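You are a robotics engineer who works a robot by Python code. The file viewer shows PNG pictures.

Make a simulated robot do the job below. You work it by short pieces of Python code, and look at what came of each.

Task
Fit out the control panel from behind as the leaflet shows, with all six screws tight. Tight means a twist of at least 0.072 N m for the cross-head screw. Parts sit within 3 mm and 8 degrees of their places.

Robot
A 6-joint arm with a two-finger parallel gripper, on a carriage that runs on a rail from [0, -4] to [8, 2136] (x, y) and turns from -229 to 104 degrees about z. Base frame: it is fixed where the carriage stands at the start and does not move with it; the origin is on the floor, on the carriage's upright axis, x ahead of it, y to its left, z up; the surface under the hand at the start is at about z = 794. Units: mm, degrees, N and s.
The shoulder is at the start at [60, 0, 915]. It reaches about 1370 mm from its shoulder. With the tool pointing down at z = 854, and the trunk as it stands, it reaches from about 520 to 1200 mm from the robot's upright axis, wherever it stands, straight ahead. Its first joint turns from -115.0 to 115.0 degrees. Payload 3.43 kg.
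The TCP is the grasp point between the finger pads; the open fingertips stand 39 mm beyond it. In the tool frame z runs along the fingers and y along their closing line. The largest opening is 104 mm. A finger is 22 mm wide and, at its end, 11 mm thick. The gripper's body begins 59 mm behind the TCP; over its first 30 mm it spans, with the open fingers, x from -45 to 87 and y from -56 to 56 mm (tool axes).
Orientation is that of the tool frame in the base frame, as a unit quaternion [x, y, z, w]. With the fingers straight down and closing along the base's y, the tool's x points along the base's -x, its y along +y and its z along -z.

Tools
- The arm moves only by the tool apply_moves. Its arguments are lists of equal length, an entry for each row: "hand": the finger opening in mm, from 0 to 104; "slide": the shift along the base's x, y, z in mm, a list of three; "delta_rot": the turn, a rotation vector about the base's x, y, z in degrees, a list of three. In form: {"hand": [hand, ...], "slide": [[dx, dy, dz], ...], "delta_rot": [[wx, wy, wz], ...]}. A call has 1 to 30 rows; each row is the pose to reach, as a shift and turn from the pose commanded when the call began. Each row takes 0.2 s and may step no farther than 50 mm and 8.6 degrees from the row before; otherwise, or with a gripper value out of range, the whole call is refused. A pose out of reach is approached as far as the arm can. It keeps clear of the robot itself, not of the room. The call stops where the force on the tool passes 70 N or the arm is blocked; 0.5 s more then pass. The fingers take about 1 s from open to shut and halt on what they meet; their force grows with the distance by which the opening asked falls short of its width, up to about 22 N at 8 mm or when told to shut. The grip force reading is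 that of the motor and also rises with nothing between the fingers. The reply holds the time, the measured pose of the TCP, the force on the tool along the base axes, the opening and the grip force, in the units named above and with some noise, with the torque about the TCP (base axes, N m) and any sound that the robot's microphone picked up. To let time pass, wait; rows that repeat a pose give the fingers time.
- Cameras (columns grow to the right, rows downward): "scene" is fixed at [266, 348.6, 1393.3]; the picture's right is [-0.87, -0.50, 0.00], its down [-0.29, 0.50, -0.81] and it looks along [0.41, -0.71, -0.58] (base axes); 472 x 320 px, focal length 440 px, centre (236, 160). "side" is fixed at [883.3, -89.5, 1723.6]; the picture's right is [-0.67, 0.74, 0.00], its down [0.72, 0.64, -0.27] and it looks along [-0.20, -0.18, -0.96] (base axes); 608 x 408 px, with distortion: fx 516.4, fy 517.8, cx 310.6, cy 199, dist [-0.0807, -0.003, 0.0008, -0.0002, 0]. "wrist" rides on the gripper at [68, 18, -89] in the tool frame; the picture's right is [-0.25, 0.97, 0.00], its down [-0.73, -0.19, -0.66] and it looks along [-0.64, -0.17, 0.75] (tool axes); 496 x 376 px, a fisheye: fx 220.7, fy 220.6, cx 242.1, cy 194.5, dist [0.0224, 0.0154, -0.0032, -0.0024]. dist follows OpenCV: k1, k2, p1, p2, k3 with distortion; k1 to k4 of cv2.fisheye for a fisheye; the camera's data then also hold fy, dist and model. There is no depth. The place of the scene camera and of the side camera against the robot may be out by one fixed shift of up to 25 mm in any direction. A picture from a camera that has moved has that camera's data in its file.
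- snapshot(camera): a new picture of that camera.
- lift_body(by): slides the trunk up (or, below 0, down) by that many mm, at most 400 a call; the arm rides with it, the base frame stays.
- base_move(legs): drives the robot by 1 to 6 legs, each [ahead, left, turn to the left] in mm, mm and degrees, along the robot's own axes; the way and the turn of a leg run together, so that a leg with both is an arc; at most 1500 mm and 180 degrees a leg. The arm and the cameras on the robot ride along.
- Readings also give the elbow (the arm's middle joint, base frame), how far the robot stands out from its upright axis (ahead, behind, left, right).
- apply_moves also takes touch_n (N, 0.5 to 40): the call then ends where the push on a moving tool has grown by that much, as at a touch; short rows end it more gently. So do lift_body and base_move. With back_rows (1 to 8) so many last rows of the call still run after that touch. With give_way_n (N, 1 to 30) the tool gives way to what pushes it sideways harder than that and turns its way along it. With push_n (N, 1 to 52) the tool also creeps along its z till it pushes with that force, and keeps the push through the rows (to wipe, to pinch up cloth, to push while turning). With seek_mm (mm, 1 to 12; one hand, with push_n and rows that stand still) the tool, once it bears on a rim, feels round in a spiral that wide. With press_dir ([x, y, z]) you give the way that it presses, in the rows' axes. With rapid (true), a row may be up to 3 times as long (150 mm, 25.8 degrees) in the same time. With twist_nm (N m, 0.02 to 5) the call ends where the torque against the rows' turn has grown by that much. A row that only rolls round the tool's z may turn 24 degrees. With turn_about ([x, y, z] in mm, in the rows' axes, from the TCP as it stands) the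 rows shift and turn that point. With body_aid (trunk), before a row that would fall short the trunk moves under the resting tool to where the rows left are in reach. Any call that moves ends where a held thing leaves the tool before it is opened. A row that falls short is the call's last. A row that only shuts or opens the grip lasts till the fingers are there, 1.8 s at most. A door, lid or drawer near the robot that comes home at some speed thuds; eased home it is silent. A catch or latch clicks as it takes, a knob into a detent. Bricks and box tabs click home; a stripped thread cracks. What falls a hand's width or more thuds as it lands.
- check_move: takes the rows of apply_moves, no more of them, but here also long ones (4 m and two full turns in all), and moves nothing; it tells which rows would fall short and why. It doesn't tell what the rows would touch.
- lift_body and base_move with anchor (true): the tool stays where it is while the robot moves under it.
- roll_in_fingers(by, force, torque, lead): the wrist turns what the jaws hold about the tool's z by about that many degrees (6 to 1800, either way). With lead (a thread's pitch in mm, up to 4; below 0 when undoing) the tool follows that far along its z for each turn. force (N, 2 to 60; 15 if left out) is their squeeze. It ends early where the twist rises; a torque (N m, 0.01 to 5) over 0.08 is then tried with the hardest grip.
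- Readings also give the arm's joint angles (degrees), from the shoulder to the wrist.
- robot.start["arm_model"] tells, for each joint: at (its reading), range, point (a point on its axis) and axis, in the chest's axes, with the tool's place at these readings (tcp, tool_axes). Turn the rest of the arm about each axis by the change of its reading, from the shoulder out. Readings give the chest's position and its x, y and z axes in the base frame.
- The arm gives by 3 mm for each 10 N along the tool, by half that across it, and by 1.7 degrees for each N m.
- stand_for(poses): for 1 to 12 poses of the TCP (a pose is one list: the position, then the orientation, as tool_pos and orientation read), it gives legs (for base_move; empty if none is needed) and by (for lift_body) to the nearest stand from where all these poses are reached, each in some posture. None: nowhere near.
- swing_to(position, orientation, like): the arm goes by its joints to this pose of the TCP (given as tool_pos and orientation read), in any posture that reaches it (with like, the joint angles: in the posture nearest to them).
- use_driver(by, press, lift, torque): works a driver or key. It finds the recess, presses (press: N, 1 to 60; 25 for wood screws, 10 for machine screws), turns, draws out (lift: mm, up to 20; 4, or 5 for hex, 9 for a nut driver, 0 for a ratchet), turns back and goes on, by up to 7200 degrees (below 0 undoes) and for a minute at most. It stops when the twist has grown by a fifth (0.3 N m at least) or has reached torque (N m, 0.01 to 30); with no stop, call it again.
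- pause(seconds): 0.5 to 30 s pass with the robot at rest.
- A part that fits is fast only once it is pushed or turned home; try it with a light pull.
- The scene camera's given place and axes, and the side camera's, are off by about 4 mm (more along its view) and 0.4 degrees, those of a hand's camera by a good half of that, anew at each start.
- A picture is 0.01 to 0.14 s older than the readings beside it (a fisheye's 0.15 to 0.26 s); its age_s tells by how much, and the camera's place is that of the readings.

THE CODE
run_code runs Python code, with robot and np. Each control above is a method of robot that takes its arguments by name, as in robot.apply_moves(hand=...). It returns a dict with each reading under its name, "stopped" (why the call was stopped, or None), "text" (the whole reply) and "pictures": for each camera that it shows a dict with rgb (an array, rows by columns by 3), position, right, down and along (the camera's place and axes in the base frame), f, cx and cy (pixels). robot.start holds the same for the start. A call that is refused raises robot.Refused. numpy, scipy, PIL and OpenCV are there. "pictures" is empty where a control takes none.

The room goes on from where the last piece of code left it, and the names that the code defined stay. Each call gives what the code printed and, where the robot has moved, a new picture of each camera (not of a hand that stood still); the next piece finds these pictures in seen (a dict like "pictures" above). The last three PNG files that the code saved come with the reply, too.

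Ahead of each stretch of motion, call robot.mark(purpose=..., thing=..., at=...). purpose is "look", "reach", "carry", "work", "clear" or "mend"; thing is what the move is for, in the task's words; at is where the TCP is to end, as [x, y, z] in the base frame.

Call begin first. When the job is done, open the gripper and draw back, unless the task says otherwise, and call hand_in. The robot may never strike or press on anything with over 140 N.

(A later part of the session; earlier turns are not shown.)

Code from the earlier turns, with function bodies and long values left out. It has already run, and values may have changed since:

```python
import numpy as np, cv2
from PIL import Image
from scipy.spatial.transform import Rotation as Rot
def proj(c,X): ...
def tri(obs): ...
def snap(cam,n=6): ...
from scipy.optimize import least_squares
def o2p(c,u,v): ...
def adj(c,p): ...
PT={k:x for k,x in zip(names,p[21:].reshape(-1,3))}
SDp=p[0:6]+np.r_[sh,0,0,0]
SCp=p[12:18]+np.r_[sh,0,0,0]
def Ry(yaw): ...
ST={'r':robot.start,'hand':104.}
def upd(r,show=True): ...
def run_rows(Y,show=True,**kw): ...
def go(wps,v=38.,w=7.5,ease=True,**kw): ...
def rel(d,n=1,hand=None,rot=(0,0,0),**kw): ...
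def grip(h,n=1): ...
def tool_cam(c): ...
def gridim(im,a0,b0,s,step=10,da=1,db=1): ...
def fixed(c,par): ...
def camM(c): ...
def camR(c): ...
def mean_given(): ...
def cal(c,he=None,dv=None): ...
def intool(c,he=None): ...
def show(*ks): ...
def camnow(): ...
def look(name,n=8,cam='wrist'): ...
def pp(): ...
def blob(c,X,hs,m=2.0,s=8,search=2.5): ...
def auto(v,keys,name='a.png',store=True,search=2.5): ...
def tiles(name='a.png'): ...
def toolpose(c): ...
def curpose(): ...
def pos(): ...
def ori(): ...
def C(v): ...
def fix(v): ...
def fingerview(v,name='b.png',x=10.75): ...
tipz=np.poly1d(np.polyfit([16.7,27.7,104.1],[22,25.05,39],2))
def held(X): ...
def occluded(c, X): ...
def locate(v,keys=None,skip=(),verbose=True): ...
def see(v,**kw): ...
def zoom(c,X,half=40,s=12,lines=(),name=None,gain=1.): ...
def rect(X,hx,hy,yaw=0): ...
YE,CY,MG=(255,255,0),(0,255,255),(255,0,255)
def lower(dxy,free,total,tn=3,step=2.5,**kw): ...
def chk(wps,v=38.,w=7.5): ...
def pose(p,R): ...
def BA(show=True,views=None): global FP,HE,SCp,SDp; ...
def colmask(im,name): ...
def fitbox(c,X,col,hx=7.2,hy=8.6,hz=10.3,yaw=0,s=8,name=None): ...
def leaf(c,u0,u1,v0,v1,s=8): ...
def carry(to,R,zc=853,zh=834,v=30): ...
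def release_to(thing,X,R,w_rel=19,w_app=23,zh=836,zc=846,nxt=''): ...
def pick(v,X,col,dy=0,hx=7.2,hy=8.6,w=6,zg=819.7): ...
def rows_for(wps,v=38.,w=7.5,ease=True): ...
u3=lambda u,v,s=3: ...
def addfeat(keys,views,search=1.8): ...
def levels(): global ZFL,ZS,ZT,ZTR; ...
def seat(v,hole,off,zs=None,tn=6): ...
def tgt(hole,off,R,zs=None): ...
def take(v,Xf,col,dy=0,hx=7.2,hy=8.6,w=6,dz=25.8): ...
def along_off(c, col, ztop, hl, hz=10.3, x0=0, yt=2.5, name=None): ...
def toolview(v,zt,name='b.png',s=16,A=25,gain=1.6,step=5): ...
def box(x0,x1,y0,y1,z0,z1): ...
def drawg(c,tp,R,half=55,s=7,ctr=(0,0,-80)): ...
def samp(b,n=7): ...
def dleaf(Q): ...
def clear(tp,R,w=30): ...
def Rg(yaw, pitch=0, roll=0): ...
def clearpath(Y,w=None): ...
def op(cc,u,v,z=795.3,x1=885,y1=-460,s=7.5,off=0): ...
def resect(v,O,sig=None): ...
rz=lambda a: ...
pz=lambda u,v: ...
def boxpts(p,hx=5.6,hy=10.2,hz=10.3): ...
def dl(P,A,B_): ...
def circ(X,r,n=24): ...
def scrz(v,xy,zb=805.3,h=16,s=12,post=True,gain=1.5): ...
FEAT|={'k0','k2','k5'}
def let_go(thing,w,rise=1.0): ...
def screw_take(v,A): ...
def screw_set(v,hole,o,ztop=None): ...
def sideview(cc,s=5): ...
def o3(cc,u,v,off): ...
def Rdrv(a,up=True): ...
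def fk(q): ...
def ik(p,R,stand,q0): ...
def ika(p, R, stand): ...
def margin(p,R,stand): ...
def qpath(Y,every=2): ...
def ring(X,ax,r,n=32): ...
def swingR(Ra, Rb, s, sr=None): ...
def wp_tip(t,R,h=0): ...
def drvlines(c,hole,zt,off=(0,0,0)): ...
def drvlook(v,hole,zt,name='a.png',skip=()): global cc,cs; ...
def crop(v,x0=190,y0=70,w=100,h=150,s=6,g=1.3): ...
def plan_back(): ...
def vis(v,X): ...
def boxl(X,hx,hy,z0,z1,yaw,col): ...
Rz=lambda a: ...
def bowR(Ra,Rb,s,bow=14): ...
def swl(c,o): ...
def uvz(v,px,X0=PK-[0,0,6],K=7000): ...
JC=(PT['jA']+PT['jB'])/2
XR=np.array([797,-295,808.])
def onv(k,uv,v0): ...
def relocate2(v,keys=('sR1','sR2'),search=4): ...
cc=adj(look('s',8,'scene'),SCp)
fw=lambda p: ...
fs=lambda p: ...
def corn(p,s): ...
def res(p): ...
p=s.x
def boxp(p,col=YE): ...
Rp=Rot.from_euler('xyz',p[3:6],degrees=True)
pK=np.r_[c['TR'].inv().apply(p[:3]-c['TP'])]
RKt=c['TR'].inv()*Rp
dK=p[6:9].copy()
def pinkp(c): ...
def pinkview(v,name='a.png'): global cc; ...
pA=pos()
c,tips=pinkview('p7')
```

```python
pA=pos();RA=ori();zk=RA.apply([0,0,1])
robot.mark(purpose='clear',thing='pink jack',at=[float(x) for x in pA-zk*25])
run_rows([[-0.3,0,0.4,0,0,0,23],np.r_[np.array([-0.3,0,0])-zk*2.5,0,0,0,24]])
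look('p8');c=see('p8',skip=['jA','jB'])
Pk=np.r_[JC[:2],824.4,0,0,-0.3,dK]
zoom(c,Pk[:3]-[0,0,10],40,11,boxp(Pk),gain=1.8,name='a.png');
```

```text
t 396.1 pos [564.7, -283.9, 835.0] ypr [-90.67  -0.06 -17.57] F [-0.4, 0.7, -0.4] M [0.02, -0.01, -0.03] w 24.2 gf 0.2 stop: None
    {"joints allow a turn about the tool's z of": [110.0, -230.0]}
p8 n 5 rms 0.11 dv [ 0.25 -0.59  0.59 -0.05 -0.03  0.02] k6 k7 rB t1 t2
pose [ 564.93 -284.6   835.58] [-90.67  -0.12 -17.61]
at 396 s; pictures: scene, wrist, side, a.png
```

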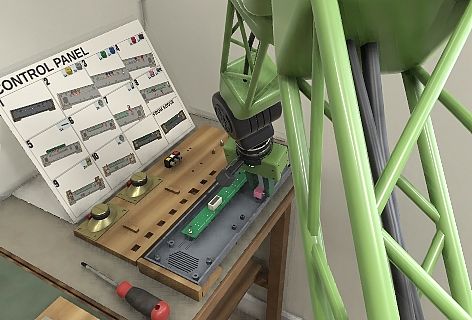

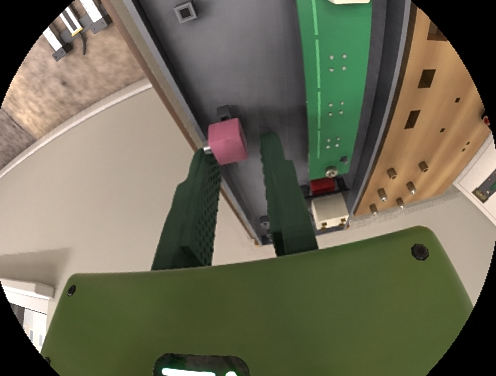

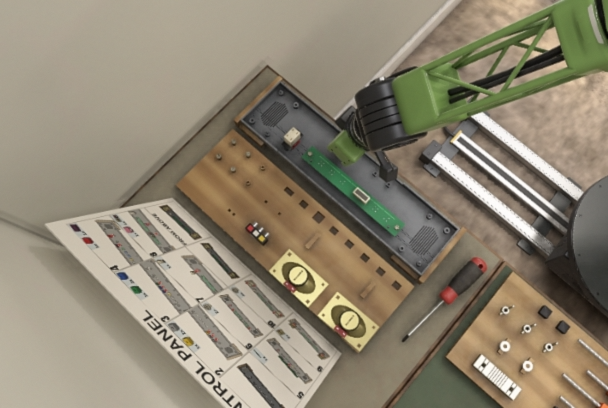

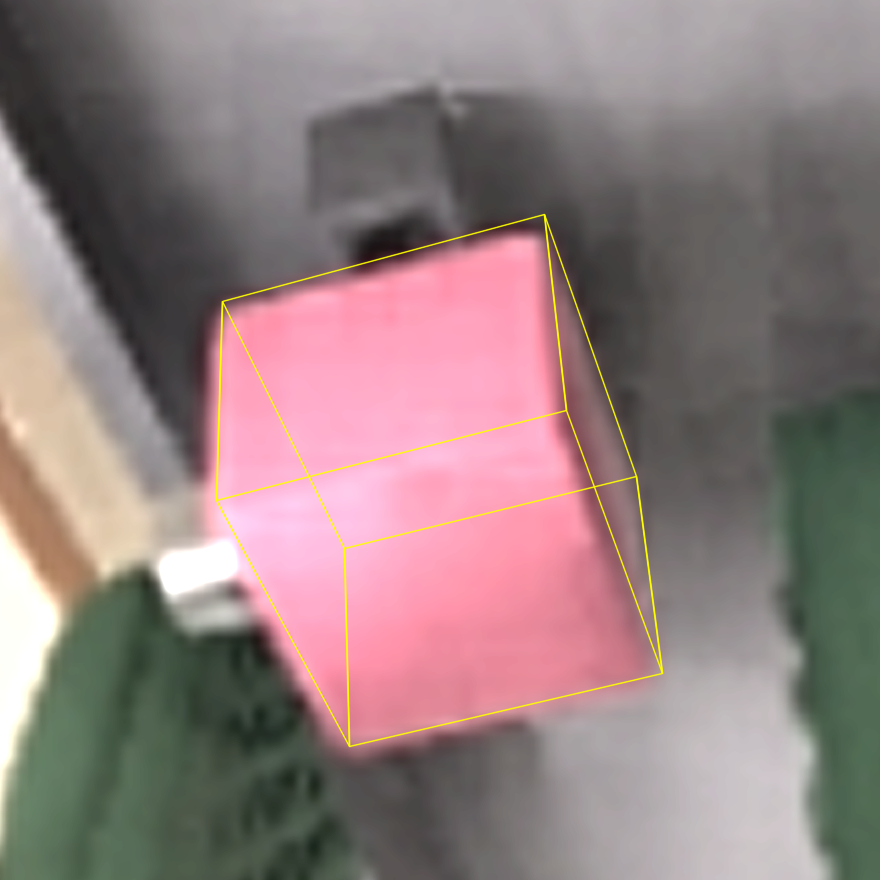

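```python
pA=pos();RA=ori();zk=RA.apply([0,0,1]);RE=Ry(-0.3);E=np.r_[JC[0]-0.3,JC[1]-0.3,856.5]
robot.mark(purpose='reach',thing='pink jack',at=[float(E[0]),float(E[1]),837.5])
W_=[(pA-zk*10+[0,-0.5,0],RA,24),(pA-zk*23,Rg(-86,17),25),(E+[0,-1,5],Rg(-45,8),28),(E+[0,0,2],Rg(-5,0.5),28),(E,RE,28)]
Y=rows_for(W_,v=14,w=7.8);qpath(Y);print(len(Y))
r=run_rows(Y);c=see('p9',skip=['jA','jB'])
L=boxp(Pk)+[([c['TP']+c['TR'].apply([0,0,c['TP'][2]-824.4])],MG)]
Image.fromarray(np.hstack([zoom(c,Pk[:3]-[0,0,10],40,11,L,gain=1.6),zoom(c,Pk[:3]-[0,0,10],40,11,[],gain=1.6)])).save('a.png')
```

```text
min margin [ 15.   60.9  49.8 139.6  70.1 112.2] max step [ 0.5  1.1  1.   5.4  2.3 12.6] end [ 11.  46.  89.   0.  45. -54.]
18
t 399.8 pos [562.4, -271.4, 856.8] ypr [-0.46 -0.34 -0.12] F [-0.1, -0.5, -0.3] M [0.02, 0.0, 0.04] w 27.2 gf 0.0 stop: None
    {"joints allow a turn about the tool's z of": [220.0, -110.0]}
p9 n 4 rms 0.08 dv [ 0.44 -0.19 -0.31  0.03 -0.03  0.1 ] rA rB sL1 sR2
pose [ 563.52 -271.79  856.3 ] [-0.34 -0.38 -0.09]
at 400 s; pictures: scene, wrist, side, a.png
```

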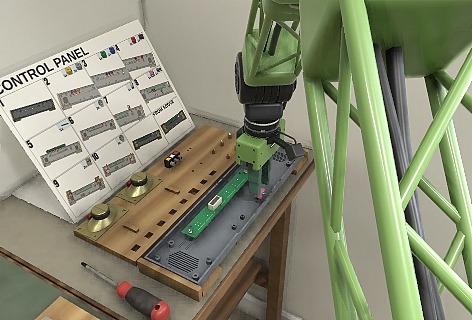

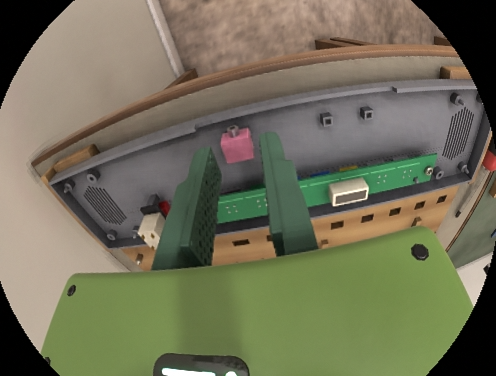

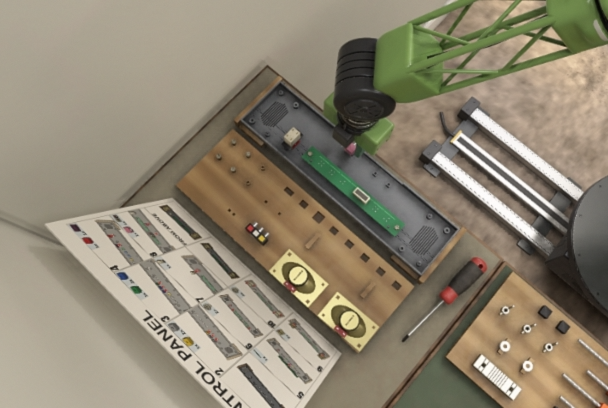

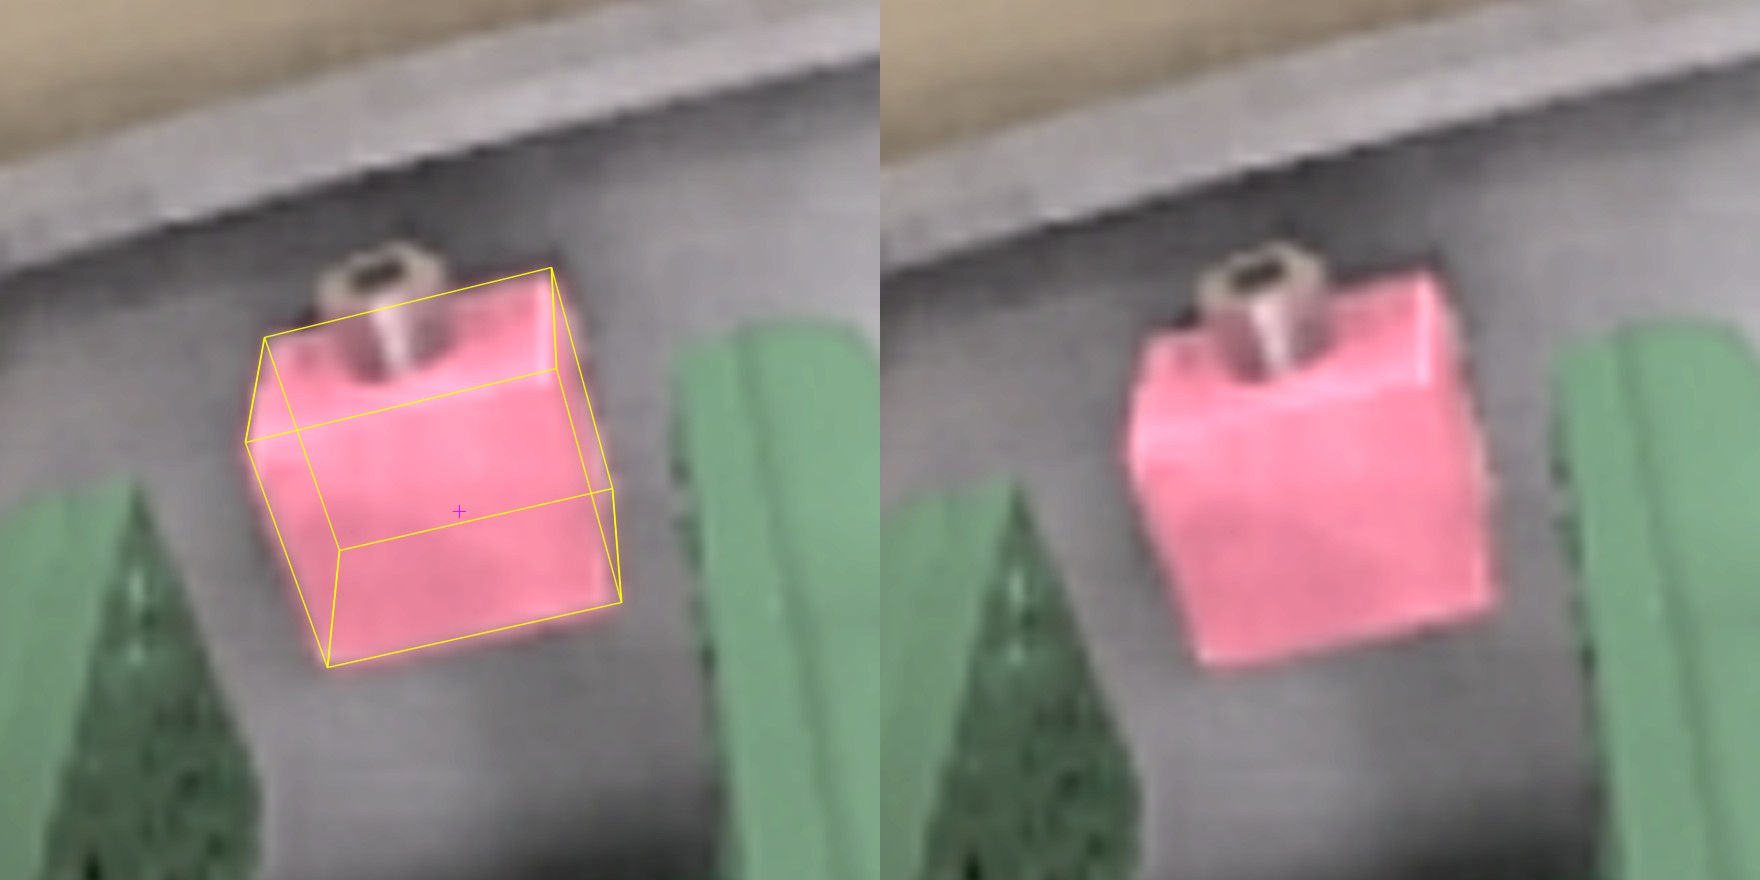

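```python
go([([564.0,-273.1,846],None,None),([564.0,-273.1,838.8],None,None)],v=6,touch_n=3,ease=False);grip(8)
c=see('p10',skip=['jA','jB']);z0=c['TP'][2]
robot.mark(purpose='work',thing='pink jack',at=[564.,-273.1,833.])
r=run_rows([[0,0,0,0,0,0,ST['hand']]]*3,push_n=15,seek_mm=1.5)
c=see('p11',skip=['jA','jB']);print('sank',z0-c['TP'][2])
Pk2=Pk.copy();Pk2[2]=806.44+dK[2]
Image.fromarray(np.hstack([zoom(C('p10'),Pk[:3]-[0,0,10],40,11,boxp(Pk+np.r_[0,0,1.3,np.zeros(6)]),gain=1.6),zoom(c,Pk2[:3]-[0,0,10],40,11,boxp(Pk2),gain=1.6)])).save('a.png')
```

```text
t 400.9 pos [564.5, -273.2, 838.7] ypr [-0.   -0.34 -0.11] F [0.1, 0.3, 0.5] M [0.01, -0.03, 0.03] w 27.2 gf 0.0 stop: None
    {"joints allow a turn about the tool's z of": [220.0, -110.0]}
t 401.5 pos [564.6, -273.4, 838.2] ypr [-0.   -0.34 -0.11] F [-0.9, 0.7, -0.2] M [0.0, -0.05, 0.0] w 18.4 gf 19.9 stop: None
    {'mean force': [0.14, 0.05, 0.12], "joints allow a turn about the tool's z of": [220.0, -110.0]}
p10 n 4 rms 0.14 dv [ 0.73 -0.23 -0.59  0.04 -0.04  0.08] rA rB sL1 sR2
pose [ 564.48 -273.76  837.89] [ 0.06 -0.4  -0.09]
t 404.6 pos [563.7, -273.3, 832.8] ypr [-0.   -0.34 -0.23] F [0.3, -0.5, 2.6] M [-0.02, 0.0, 0.0] w 18.3 gf 19.7 stop: stopped in row 3: it sank and bears again, or is held from two sides; the commanded pose is now the measured one
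    {'mean force': [0.27, 0.03, 7.75], "joints allow a turn about the tool's z of": [220.0, -110.0], 'the tool went since the first touch': [0.1, 0.3, -4.6], 'heard': 'snap', 'stopped in row 3': 'it sank and bears again, or is held from two sides; the commanded pose is now the measured one'}
p11 n 4 rms 0.06 dv [ 0.87 -0.57 -0.26  0.01 -0.02  0.04] rA rB sL1 sR2
pose [ 564.54 -273.38  832.12] [ 0.02 -0.39 -0.16]
sank 5.760624719897805
at 405 s; pictures: scene, wrist, side, a.png
```

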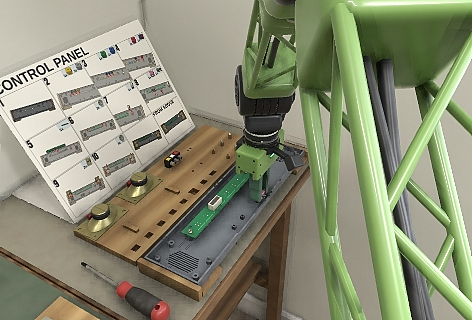

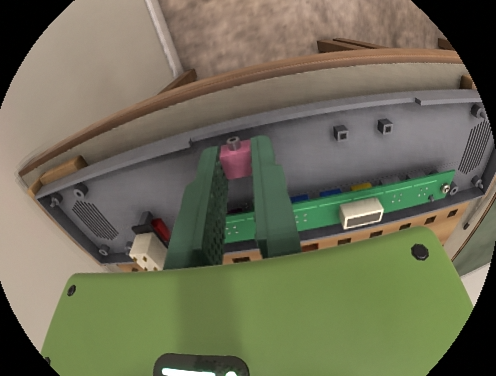

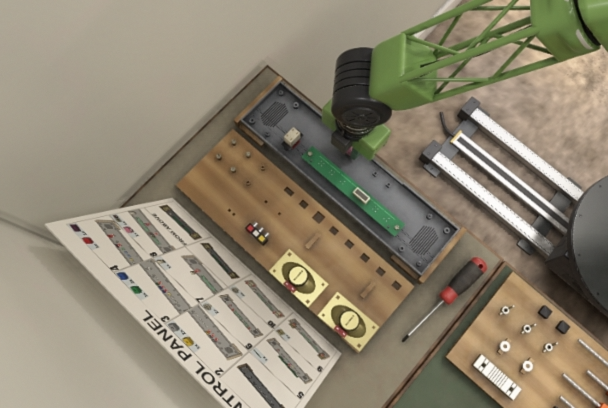

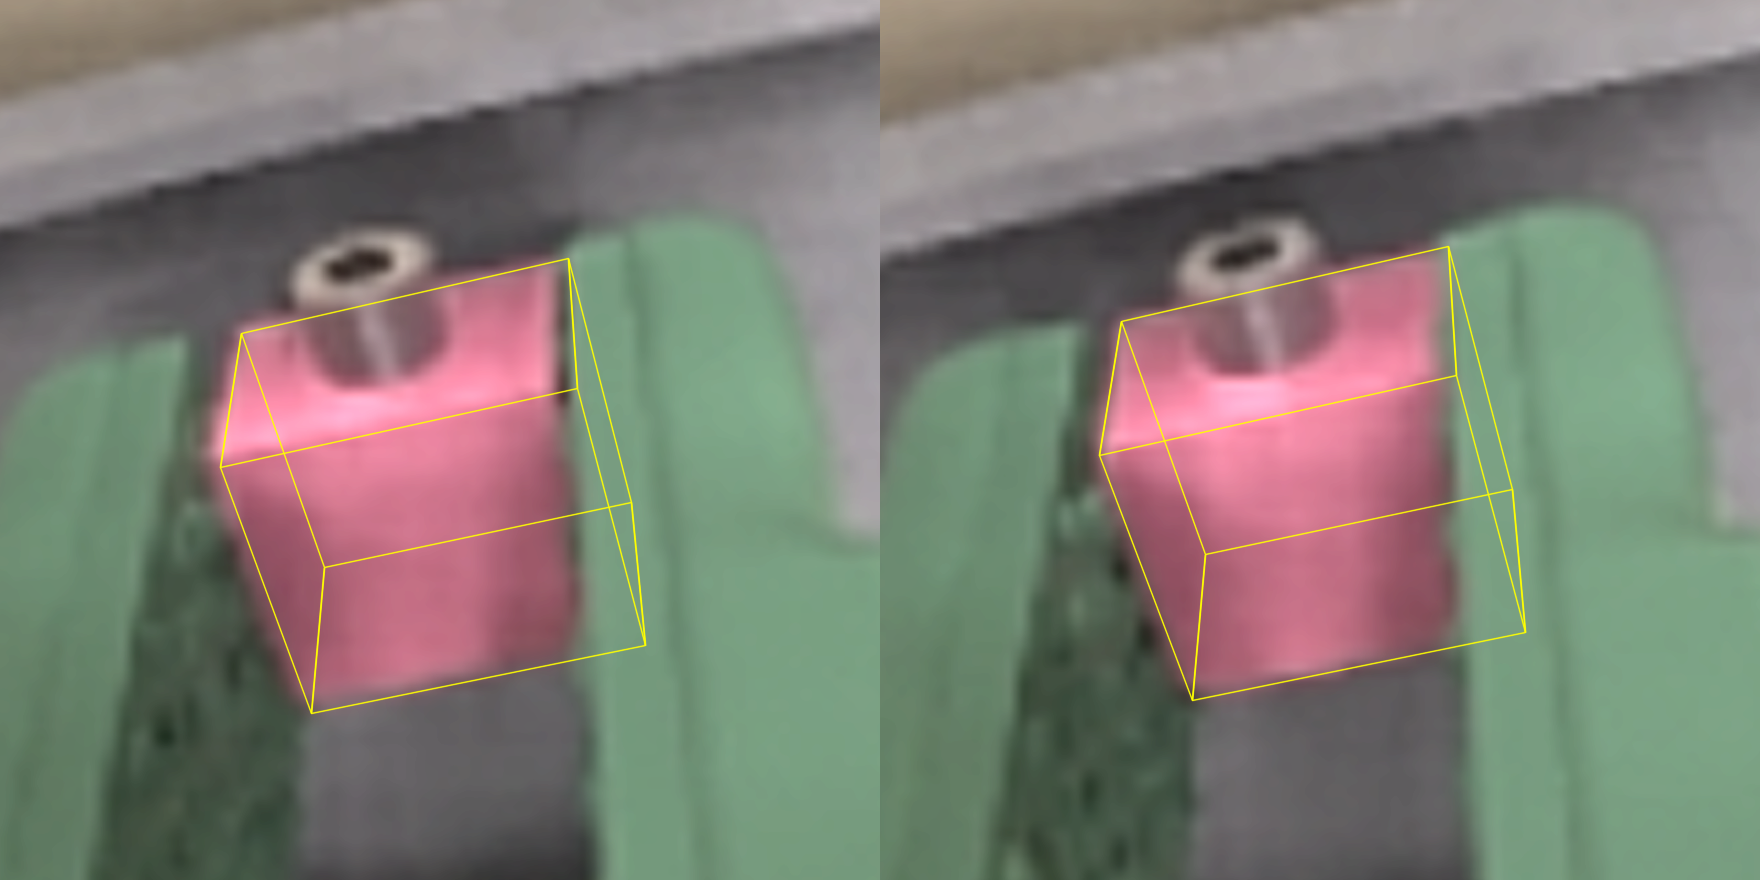

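```python
h=ST['hand']
r=run_rows([[0,0,z,0,0,0,h] for z in (.6,1.2,1.9,1.9,1.9)],touch_n=7)
c=see('p12',skip=['jA','jB'])
for k in ('jA','jB'): FEAT.pop(k,None) if isinstance(FEAT,dict) else FEAT.discard(k) if isinstance(FEAT,set) else FEAT.remove(k)
def uvr(v,px):
    k=C(v);hf=min(75,7500/np.linalg.norm(k['position']-XR));return (k,proj(k,XR)+(np.array(px,float)-300)/(300/hf))
OR={(-1,-1,-1):{'g3':(299,57),'v6':(300,58),'c5b':(293,30),'c5':(298,32),'c6b':(278,38),'c6':(282,40)},
    (-1,-1,0):{'g3':(191,155),'v6':(206,148)},
    (1,-1,0):{'g3':(117,190),'v6':(119,190),'c6b':(104,198),'c6':(106,195),'c5':(112,180)},
    (-1,1,0):{'g3':(433,490),'v6':(432,487),'c5b':(425,517),'c6b':(435,500)},
    (1,1,0):{'g3':(352,512),'v6':(347,514),'c5b':(378,540),'c5':(372,535)},
    (-1,1,-1):{'c5b':(543,380),'c5':(537,381),'c6b':(533,368),'c6':(530,370)}}
def res(p): return np.ravel([(proj(uvr(v,u)[0],corn(p,s))-uvr(v,u)[1])/0.4 for s,O in OR.items() for v,u in O.items()]+[[p[3]/.3,p[4]/.3],[(p[2]-p[8]-795.3)/.3,0]])
s=least_squares(res,np.r_[797,-295,815,0,0,0,12,46,20],loss='soft_l1');pR=s.x;print(np.round(pR,2),np.round(np.sqrt(np.diag(np.linalg.inv(s.jac.T@s.jac))),2),np.round(s.fun,1))
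cs=adj(look('s',8,'side'),SDp)
ims=[]
for k in (C('g3'),C('c6'),cs):
    hf=min(75,7500/np.linalg.norm(k['position']-XR))*k['f']/220;ims.append(zoom(k,XR,hf,300/hf,boxp(pR),gain=1.5)[:598,:598])
Image.fromarray(np.hstack(ims)).save('a.png');print(PT['rA'],PT['rB'])
```

```text
t 405.9 pos [563.8, -273.5, 832.9] ypr [ 0.   -0.23  0.11] F [-0.6, 2.9, 0.5] M [0.11, 0.02, -0.01] w 18.3 gf 18.8 stop: None
    {'mean force': [-1.38, 3.44, -0.21], "joints allow a turn about the tool's z of": [220.0, -110.0]}
p12 n 4 rms 0.05 dv [ 0.65 -0.04 -0.61 -0.04  0.01  0.02] rA rB sL1 sR2
pose [ 564.57 -273.61  832.28] [ 0.05 -0.26  0.1 ]
[ 796.86 -294.03  814.61   -0.02   -0.03   -0.57   12.92   43.26   19.29] [0.37 0.13 0.29 0.26 0.29 0.46 0.33 0.21 0.23] [-0.5 -1.1  0.6  0.1 -0.2 -0.6  0.2  0.1  0.4  0.4  0.5  0.4 -0.1 -0.2
 -1.3 -0.4 -0.3  0.9  0.9 -0.4 -0.1 -0.1  0.   0.2 -0.2  1.2 -0.1  0.
 -0.8  0.5  1.1 -1.6  1.4  0.3  0.8 -1.2  0.1 -0.4 -0.9 -0.7 -1.5  0.7
 -0.5  0.7 -0.2  1.8  0.5 -0.4  0.3  0.  -0.1 -0.1  0.1  0. ]
[ 566.41791265 -177.41570869  806.35171156] [ 566.3301122  -209.41866402  806.35008859]
at 406 s; pictures: scene, wrist, side, a.png
```

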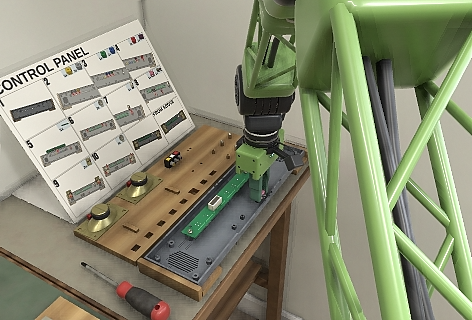

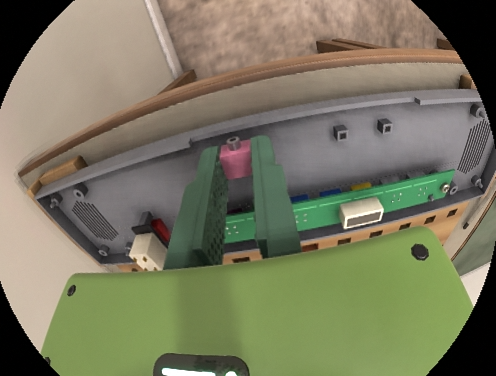

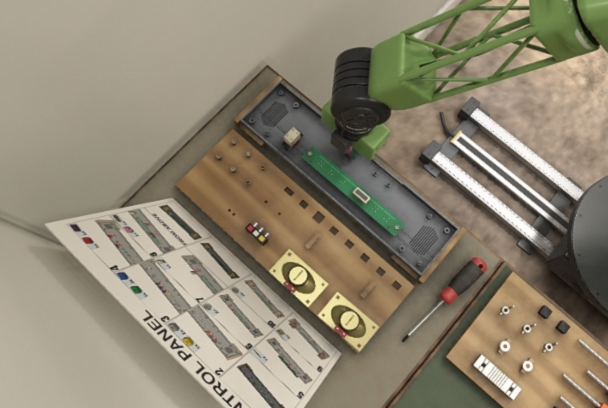

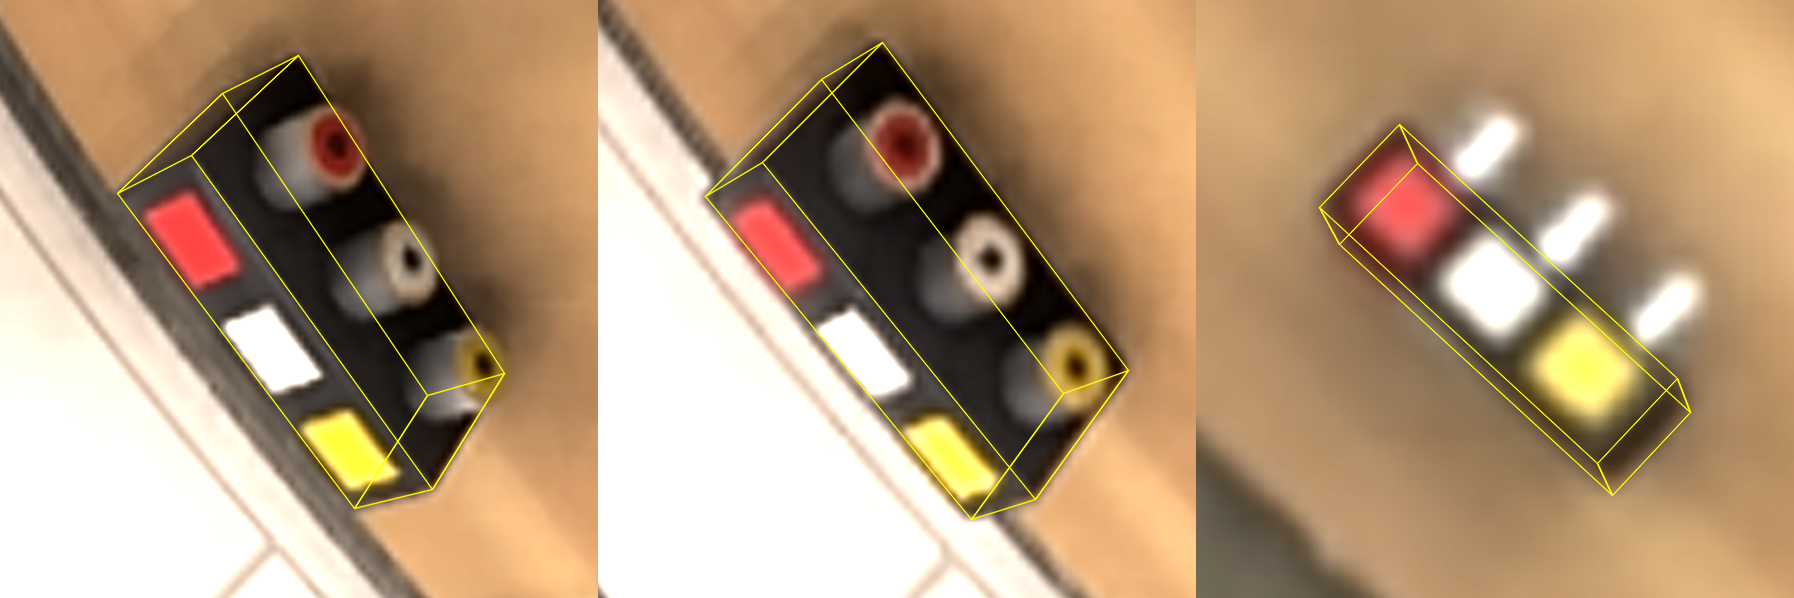

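```python
r=run_rows([[0,0,z,0,0,0,h] for z in (.6,1.1,1.1,1.1)],touch_n=4)
if r.get('mean force',r['wrist_force'])[2]<-1 or r['stopped']:
    let_go('pink jack',27,rise=0.3)
    pA=pos();RE=Ry(-0.57);TR_=np.array([796.9,-293.7,831.5]);E=TR_+[0,0,24]
    robot.mark(purpose='reach',thing='RCA block',at=[float(x) for x in TR_])
    W_=[(pA+[0,0,16],None,28),(pA+[18,-1,40],None,34),(E+[-24,2,18],RE,54),(E+[0,0,6],RE,54),(E,RE,54)]
    Y=rows_for(W_,v=34,w=7.5);qpath(Y);clearpath(Y);print(tipz(43),tipz(54))
    r=run_rows(Y);c=see('r1')
    L=boxp(pR)+[([c['TP']+c['TR'].apply([0,0,c['TP'][2]-814.6])],MG)]
    zoom(c,pR[:3]-[0,0,8],60,7.5,L,gain=1.6,name='a.png')
```

```text
t 406.9 pos [563.8, -273.5, 833.0] ypr [ 0.   -0.23  0.11] F [-1.0, 2.6, 0.6] M [0.07, 0.04, -0.03] w 18.3 gf 19.7 stop: None
    {'mean force': [-1.52, 2.84, -0.41], "joints allow a turn about the tool's z of": [220.0, -110.0]}
at 407 s; pictures: scene, wrist, side
```

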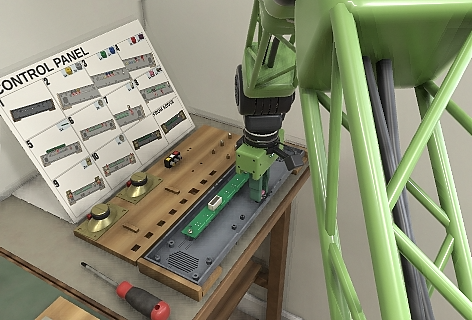

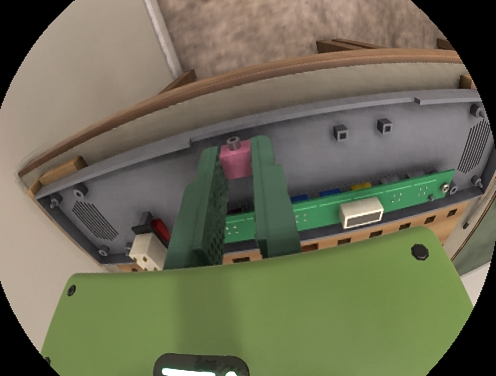

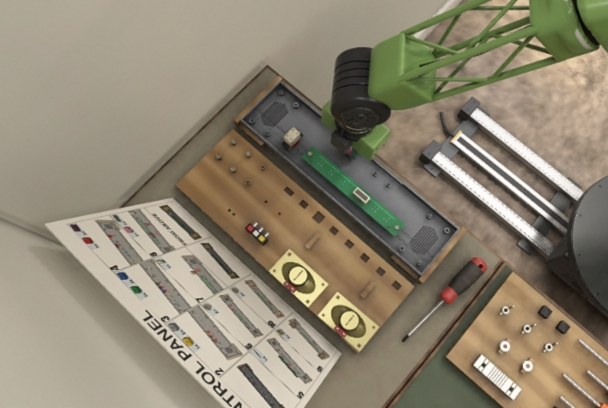

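```python
r=run_rows([[0,0,z,0,0,0,h] for z in (.8,1.6,2.4,3.2,3.2,3.2)],touch_n=3)
c=see('p13');print(c['TP'][2]-C('p11')['TP'][2])
zoom(c,Pk2[:3]-[0,0,10],40,11,boxp(Pk2),gain=1.6,name='a.png');
```

```text
t 408.0 pos [563.7, -273.4, 833.3] ypr [-0.   -0.46 -0.11] F [2.1, 0.3, -0.1] M [0.02, -0.02, -0.02] w 18.3 gf 19.5 stop: stopped in row 3: the force on the tool changed by as much as was asked; the commanded pose now lies on the row's line, as far along as the tool got
    {"joints allow a turn about the tool's z of": [220.0, -110.0], 'stopped in row 3': "the force on the tool changed by as much as was asked; the commanded pose now lies on the row's line, as far along as the tool got"}
p13 n 4 rms 0.06 dv [ 0.62 -0.43 -0.59 -0.03 -0.    0.07] rA rB sL1 sR2
pose [ 564.5  -273.46  832.66] [ 0.04 -0.47 -0.06]
0.5354832010867767
at 408 s; pictures: scene, wrist, side, a.png
```

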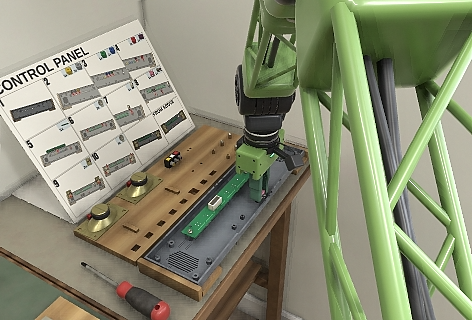

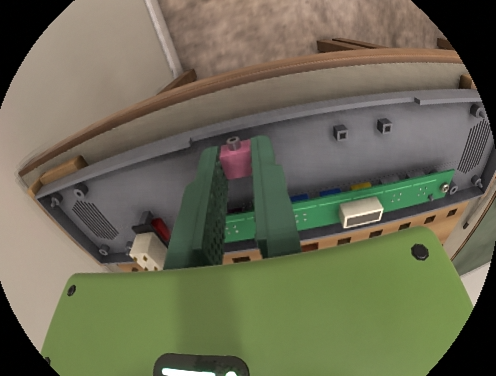

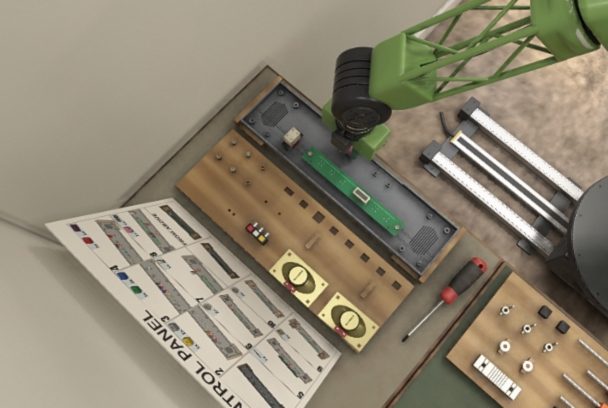

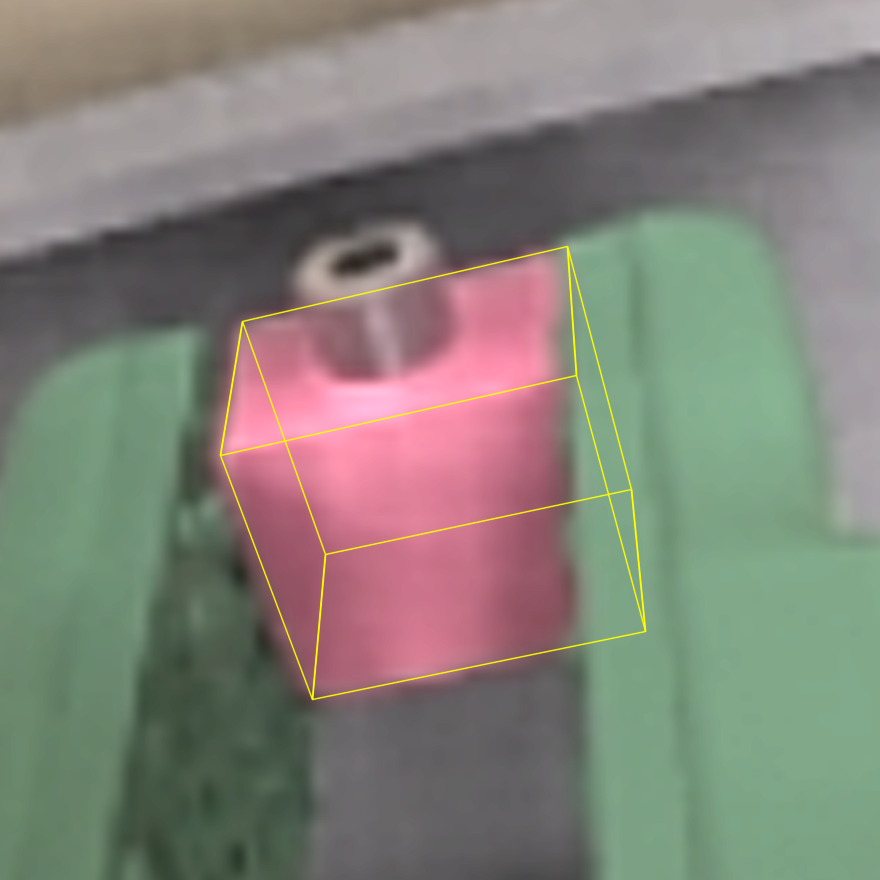

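```python
let_go('pink jack',27,rise=0.3)
pA=pos();RE=Ry(-0.57);TR_=np.array([796.9,-293.7,831.5]);E=TR_+[0,0,24]
robot.mark(purpose='reach',thing='RCA block',at=[float(x) for x in TR_])
W_=[(pA+[0,0,16],None,28),(pA+[18,-1,40],None,34),(E+[-24,2,18],RE,54),(E+[0,0,6],RE,54),(E,RE,54)]
Y=rows_for(W_,v=34,w=7.5);qpath(Y);clearpath(Y);print(tipz(43),tipz(54))
r=run_rows(Y);c=see('r1')
L=boxp(pR)+[([c['TP']+c['TR'].apply([0,0,c['TP'][2]-814.6])],MG)]
zoom(c,pR[:3]-[0,0,8],60,7.5,L,gain=1.6,name='a.png');
```

```text
t 408.7 pos [563.8, -274.6, 832.0] ypr [-0.   -0.46 -0.11] F [-1.1, -0.4, -1.0] M [-0.01, -0.01, 0.01] w 27.3 gf 0.0 stop: None
    {"joints allow a turn about the tool's z of": [220.0, -110.0]}
min margin [ 15.4  63.6  54.1 163.6  50.1 117.6] max step [1.5 2.4 5.6 0.1 3.3 1.7] end [  1.  59.  56.  -0.  64. -44.]
min wall 174.3 leaf 54.8 bodyz 907
28.85636049004669 31.279558580309903
t 411.5 pos [798.2, -293.1, 855.4] ypr [-0.46 -0.23 -0.  ] F [0.0, -0.1, -0.8] M [-0.01, 0.02, 0.02] w 53.8 gf 0.0 stop: None
    {"joints allow a turn about the tool's z of": [210.0, -120.0]}
r1 n 3 rms 0.13 dv [ 0.06  0.36 -0.51  0.04  0.01  0.05] t1 t2 t4
pose [ 797.62 -292.79  855.42] [-0.43 -0.19  0.03]
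at 411 s; pictures: scene, wrist, side, a.png
```

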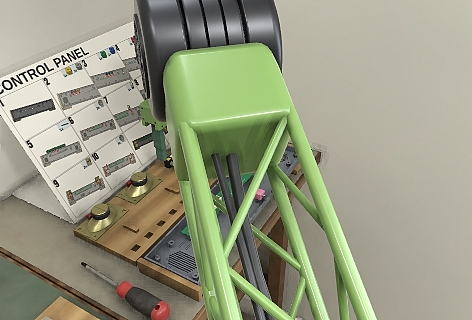

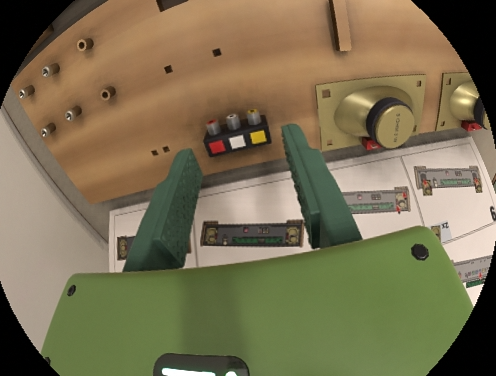

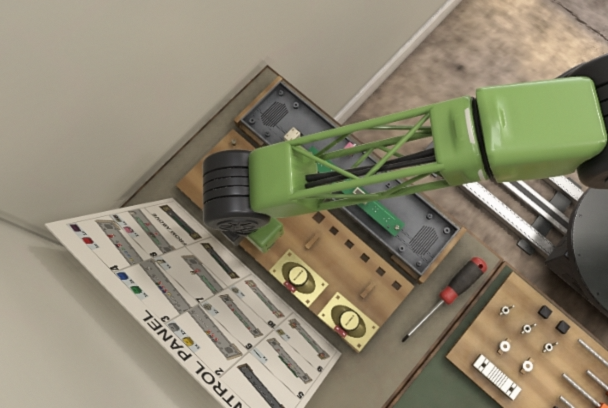

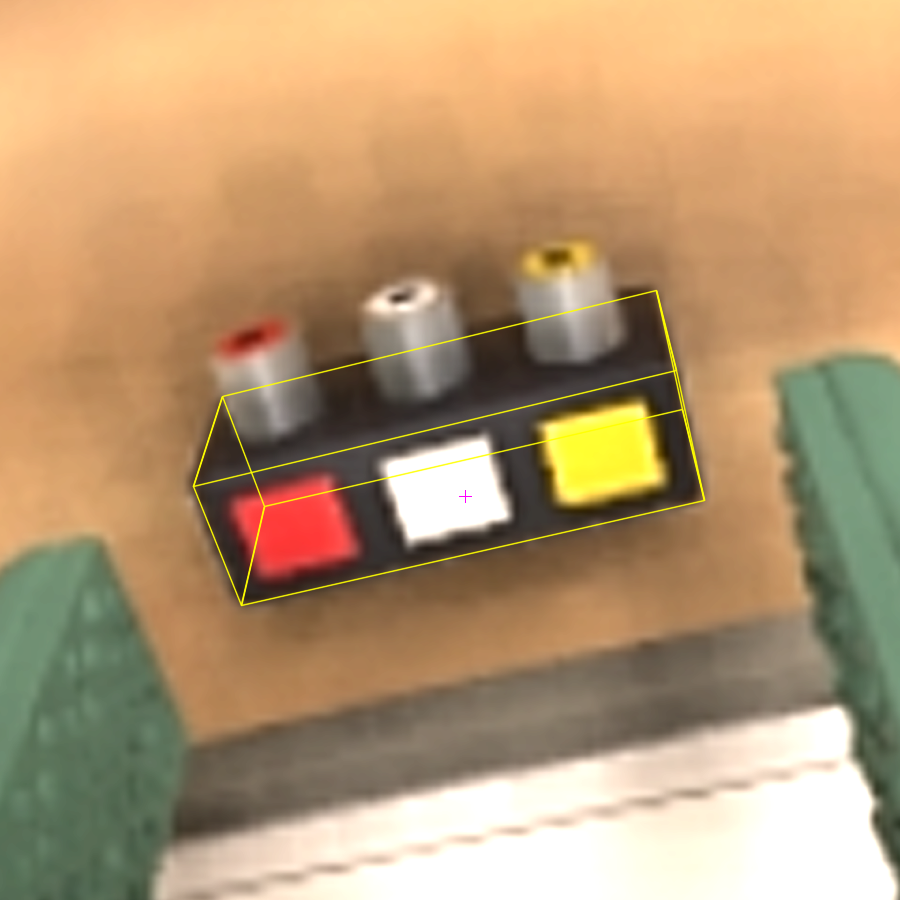

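```python
go([(TR_+[0,0,12],None,None),(TR_,None,None)],v=7,touch_n=4,ease=False);grip(33)
c=see('r1g')
oR=c['TR'].inv().apply(pR[:3]-c['TP']);print(oR)
L=boxp(pR)
zoom(c,pR[:3]-[0,0,8],60,7.5,L,gain=1.6,name='a.png')
ims=[leaf(C('r1'),215,425,225,305,8.5),leaf(C('r1g'),215,425,225,305,8.5)]
Image.fromarray(np.clip(np.vstack(ims)*1.15,0,255).astype(np.uint8)).save('b.png')
```

```text
t 412.9 pos [796.2, -293.9, 831.3] ypr [-0.46 -0.23 -0.  ] F [0.0, 0.1, 0.5] M [0.02, 0.0, 0.01] w 53.8 gf 0.1 stop: None
    {"joints allow a turn about the tool's z of": [210.0, -120.0]}
t 413.7 pos [796.2, -294.8, 832.8] ypr [-0.46 -0.23 -0.  ] F [0.3, 0.3, 0.6] M [-0.01, 0.0, 0.0] w 44.2 gf 21.9 stop: None
    {'mean force': [-0.09, 0.12, -0.27], "joints allow a turn about the tool's z of": [210.0, -120.0]}
r1g n 4 rms 0.15 dv [-0.65  0.08 -0.57  0.04  0.03  0.11] t1 t2 t3 t4
pose [ 795.99 -294.85  831.73] [-0.38 -0.16  0.08]
[-0.82305104  0.79983348 17.12184491]
at 414 s; pictures: scene, wrist, side, a.png, b.png
```

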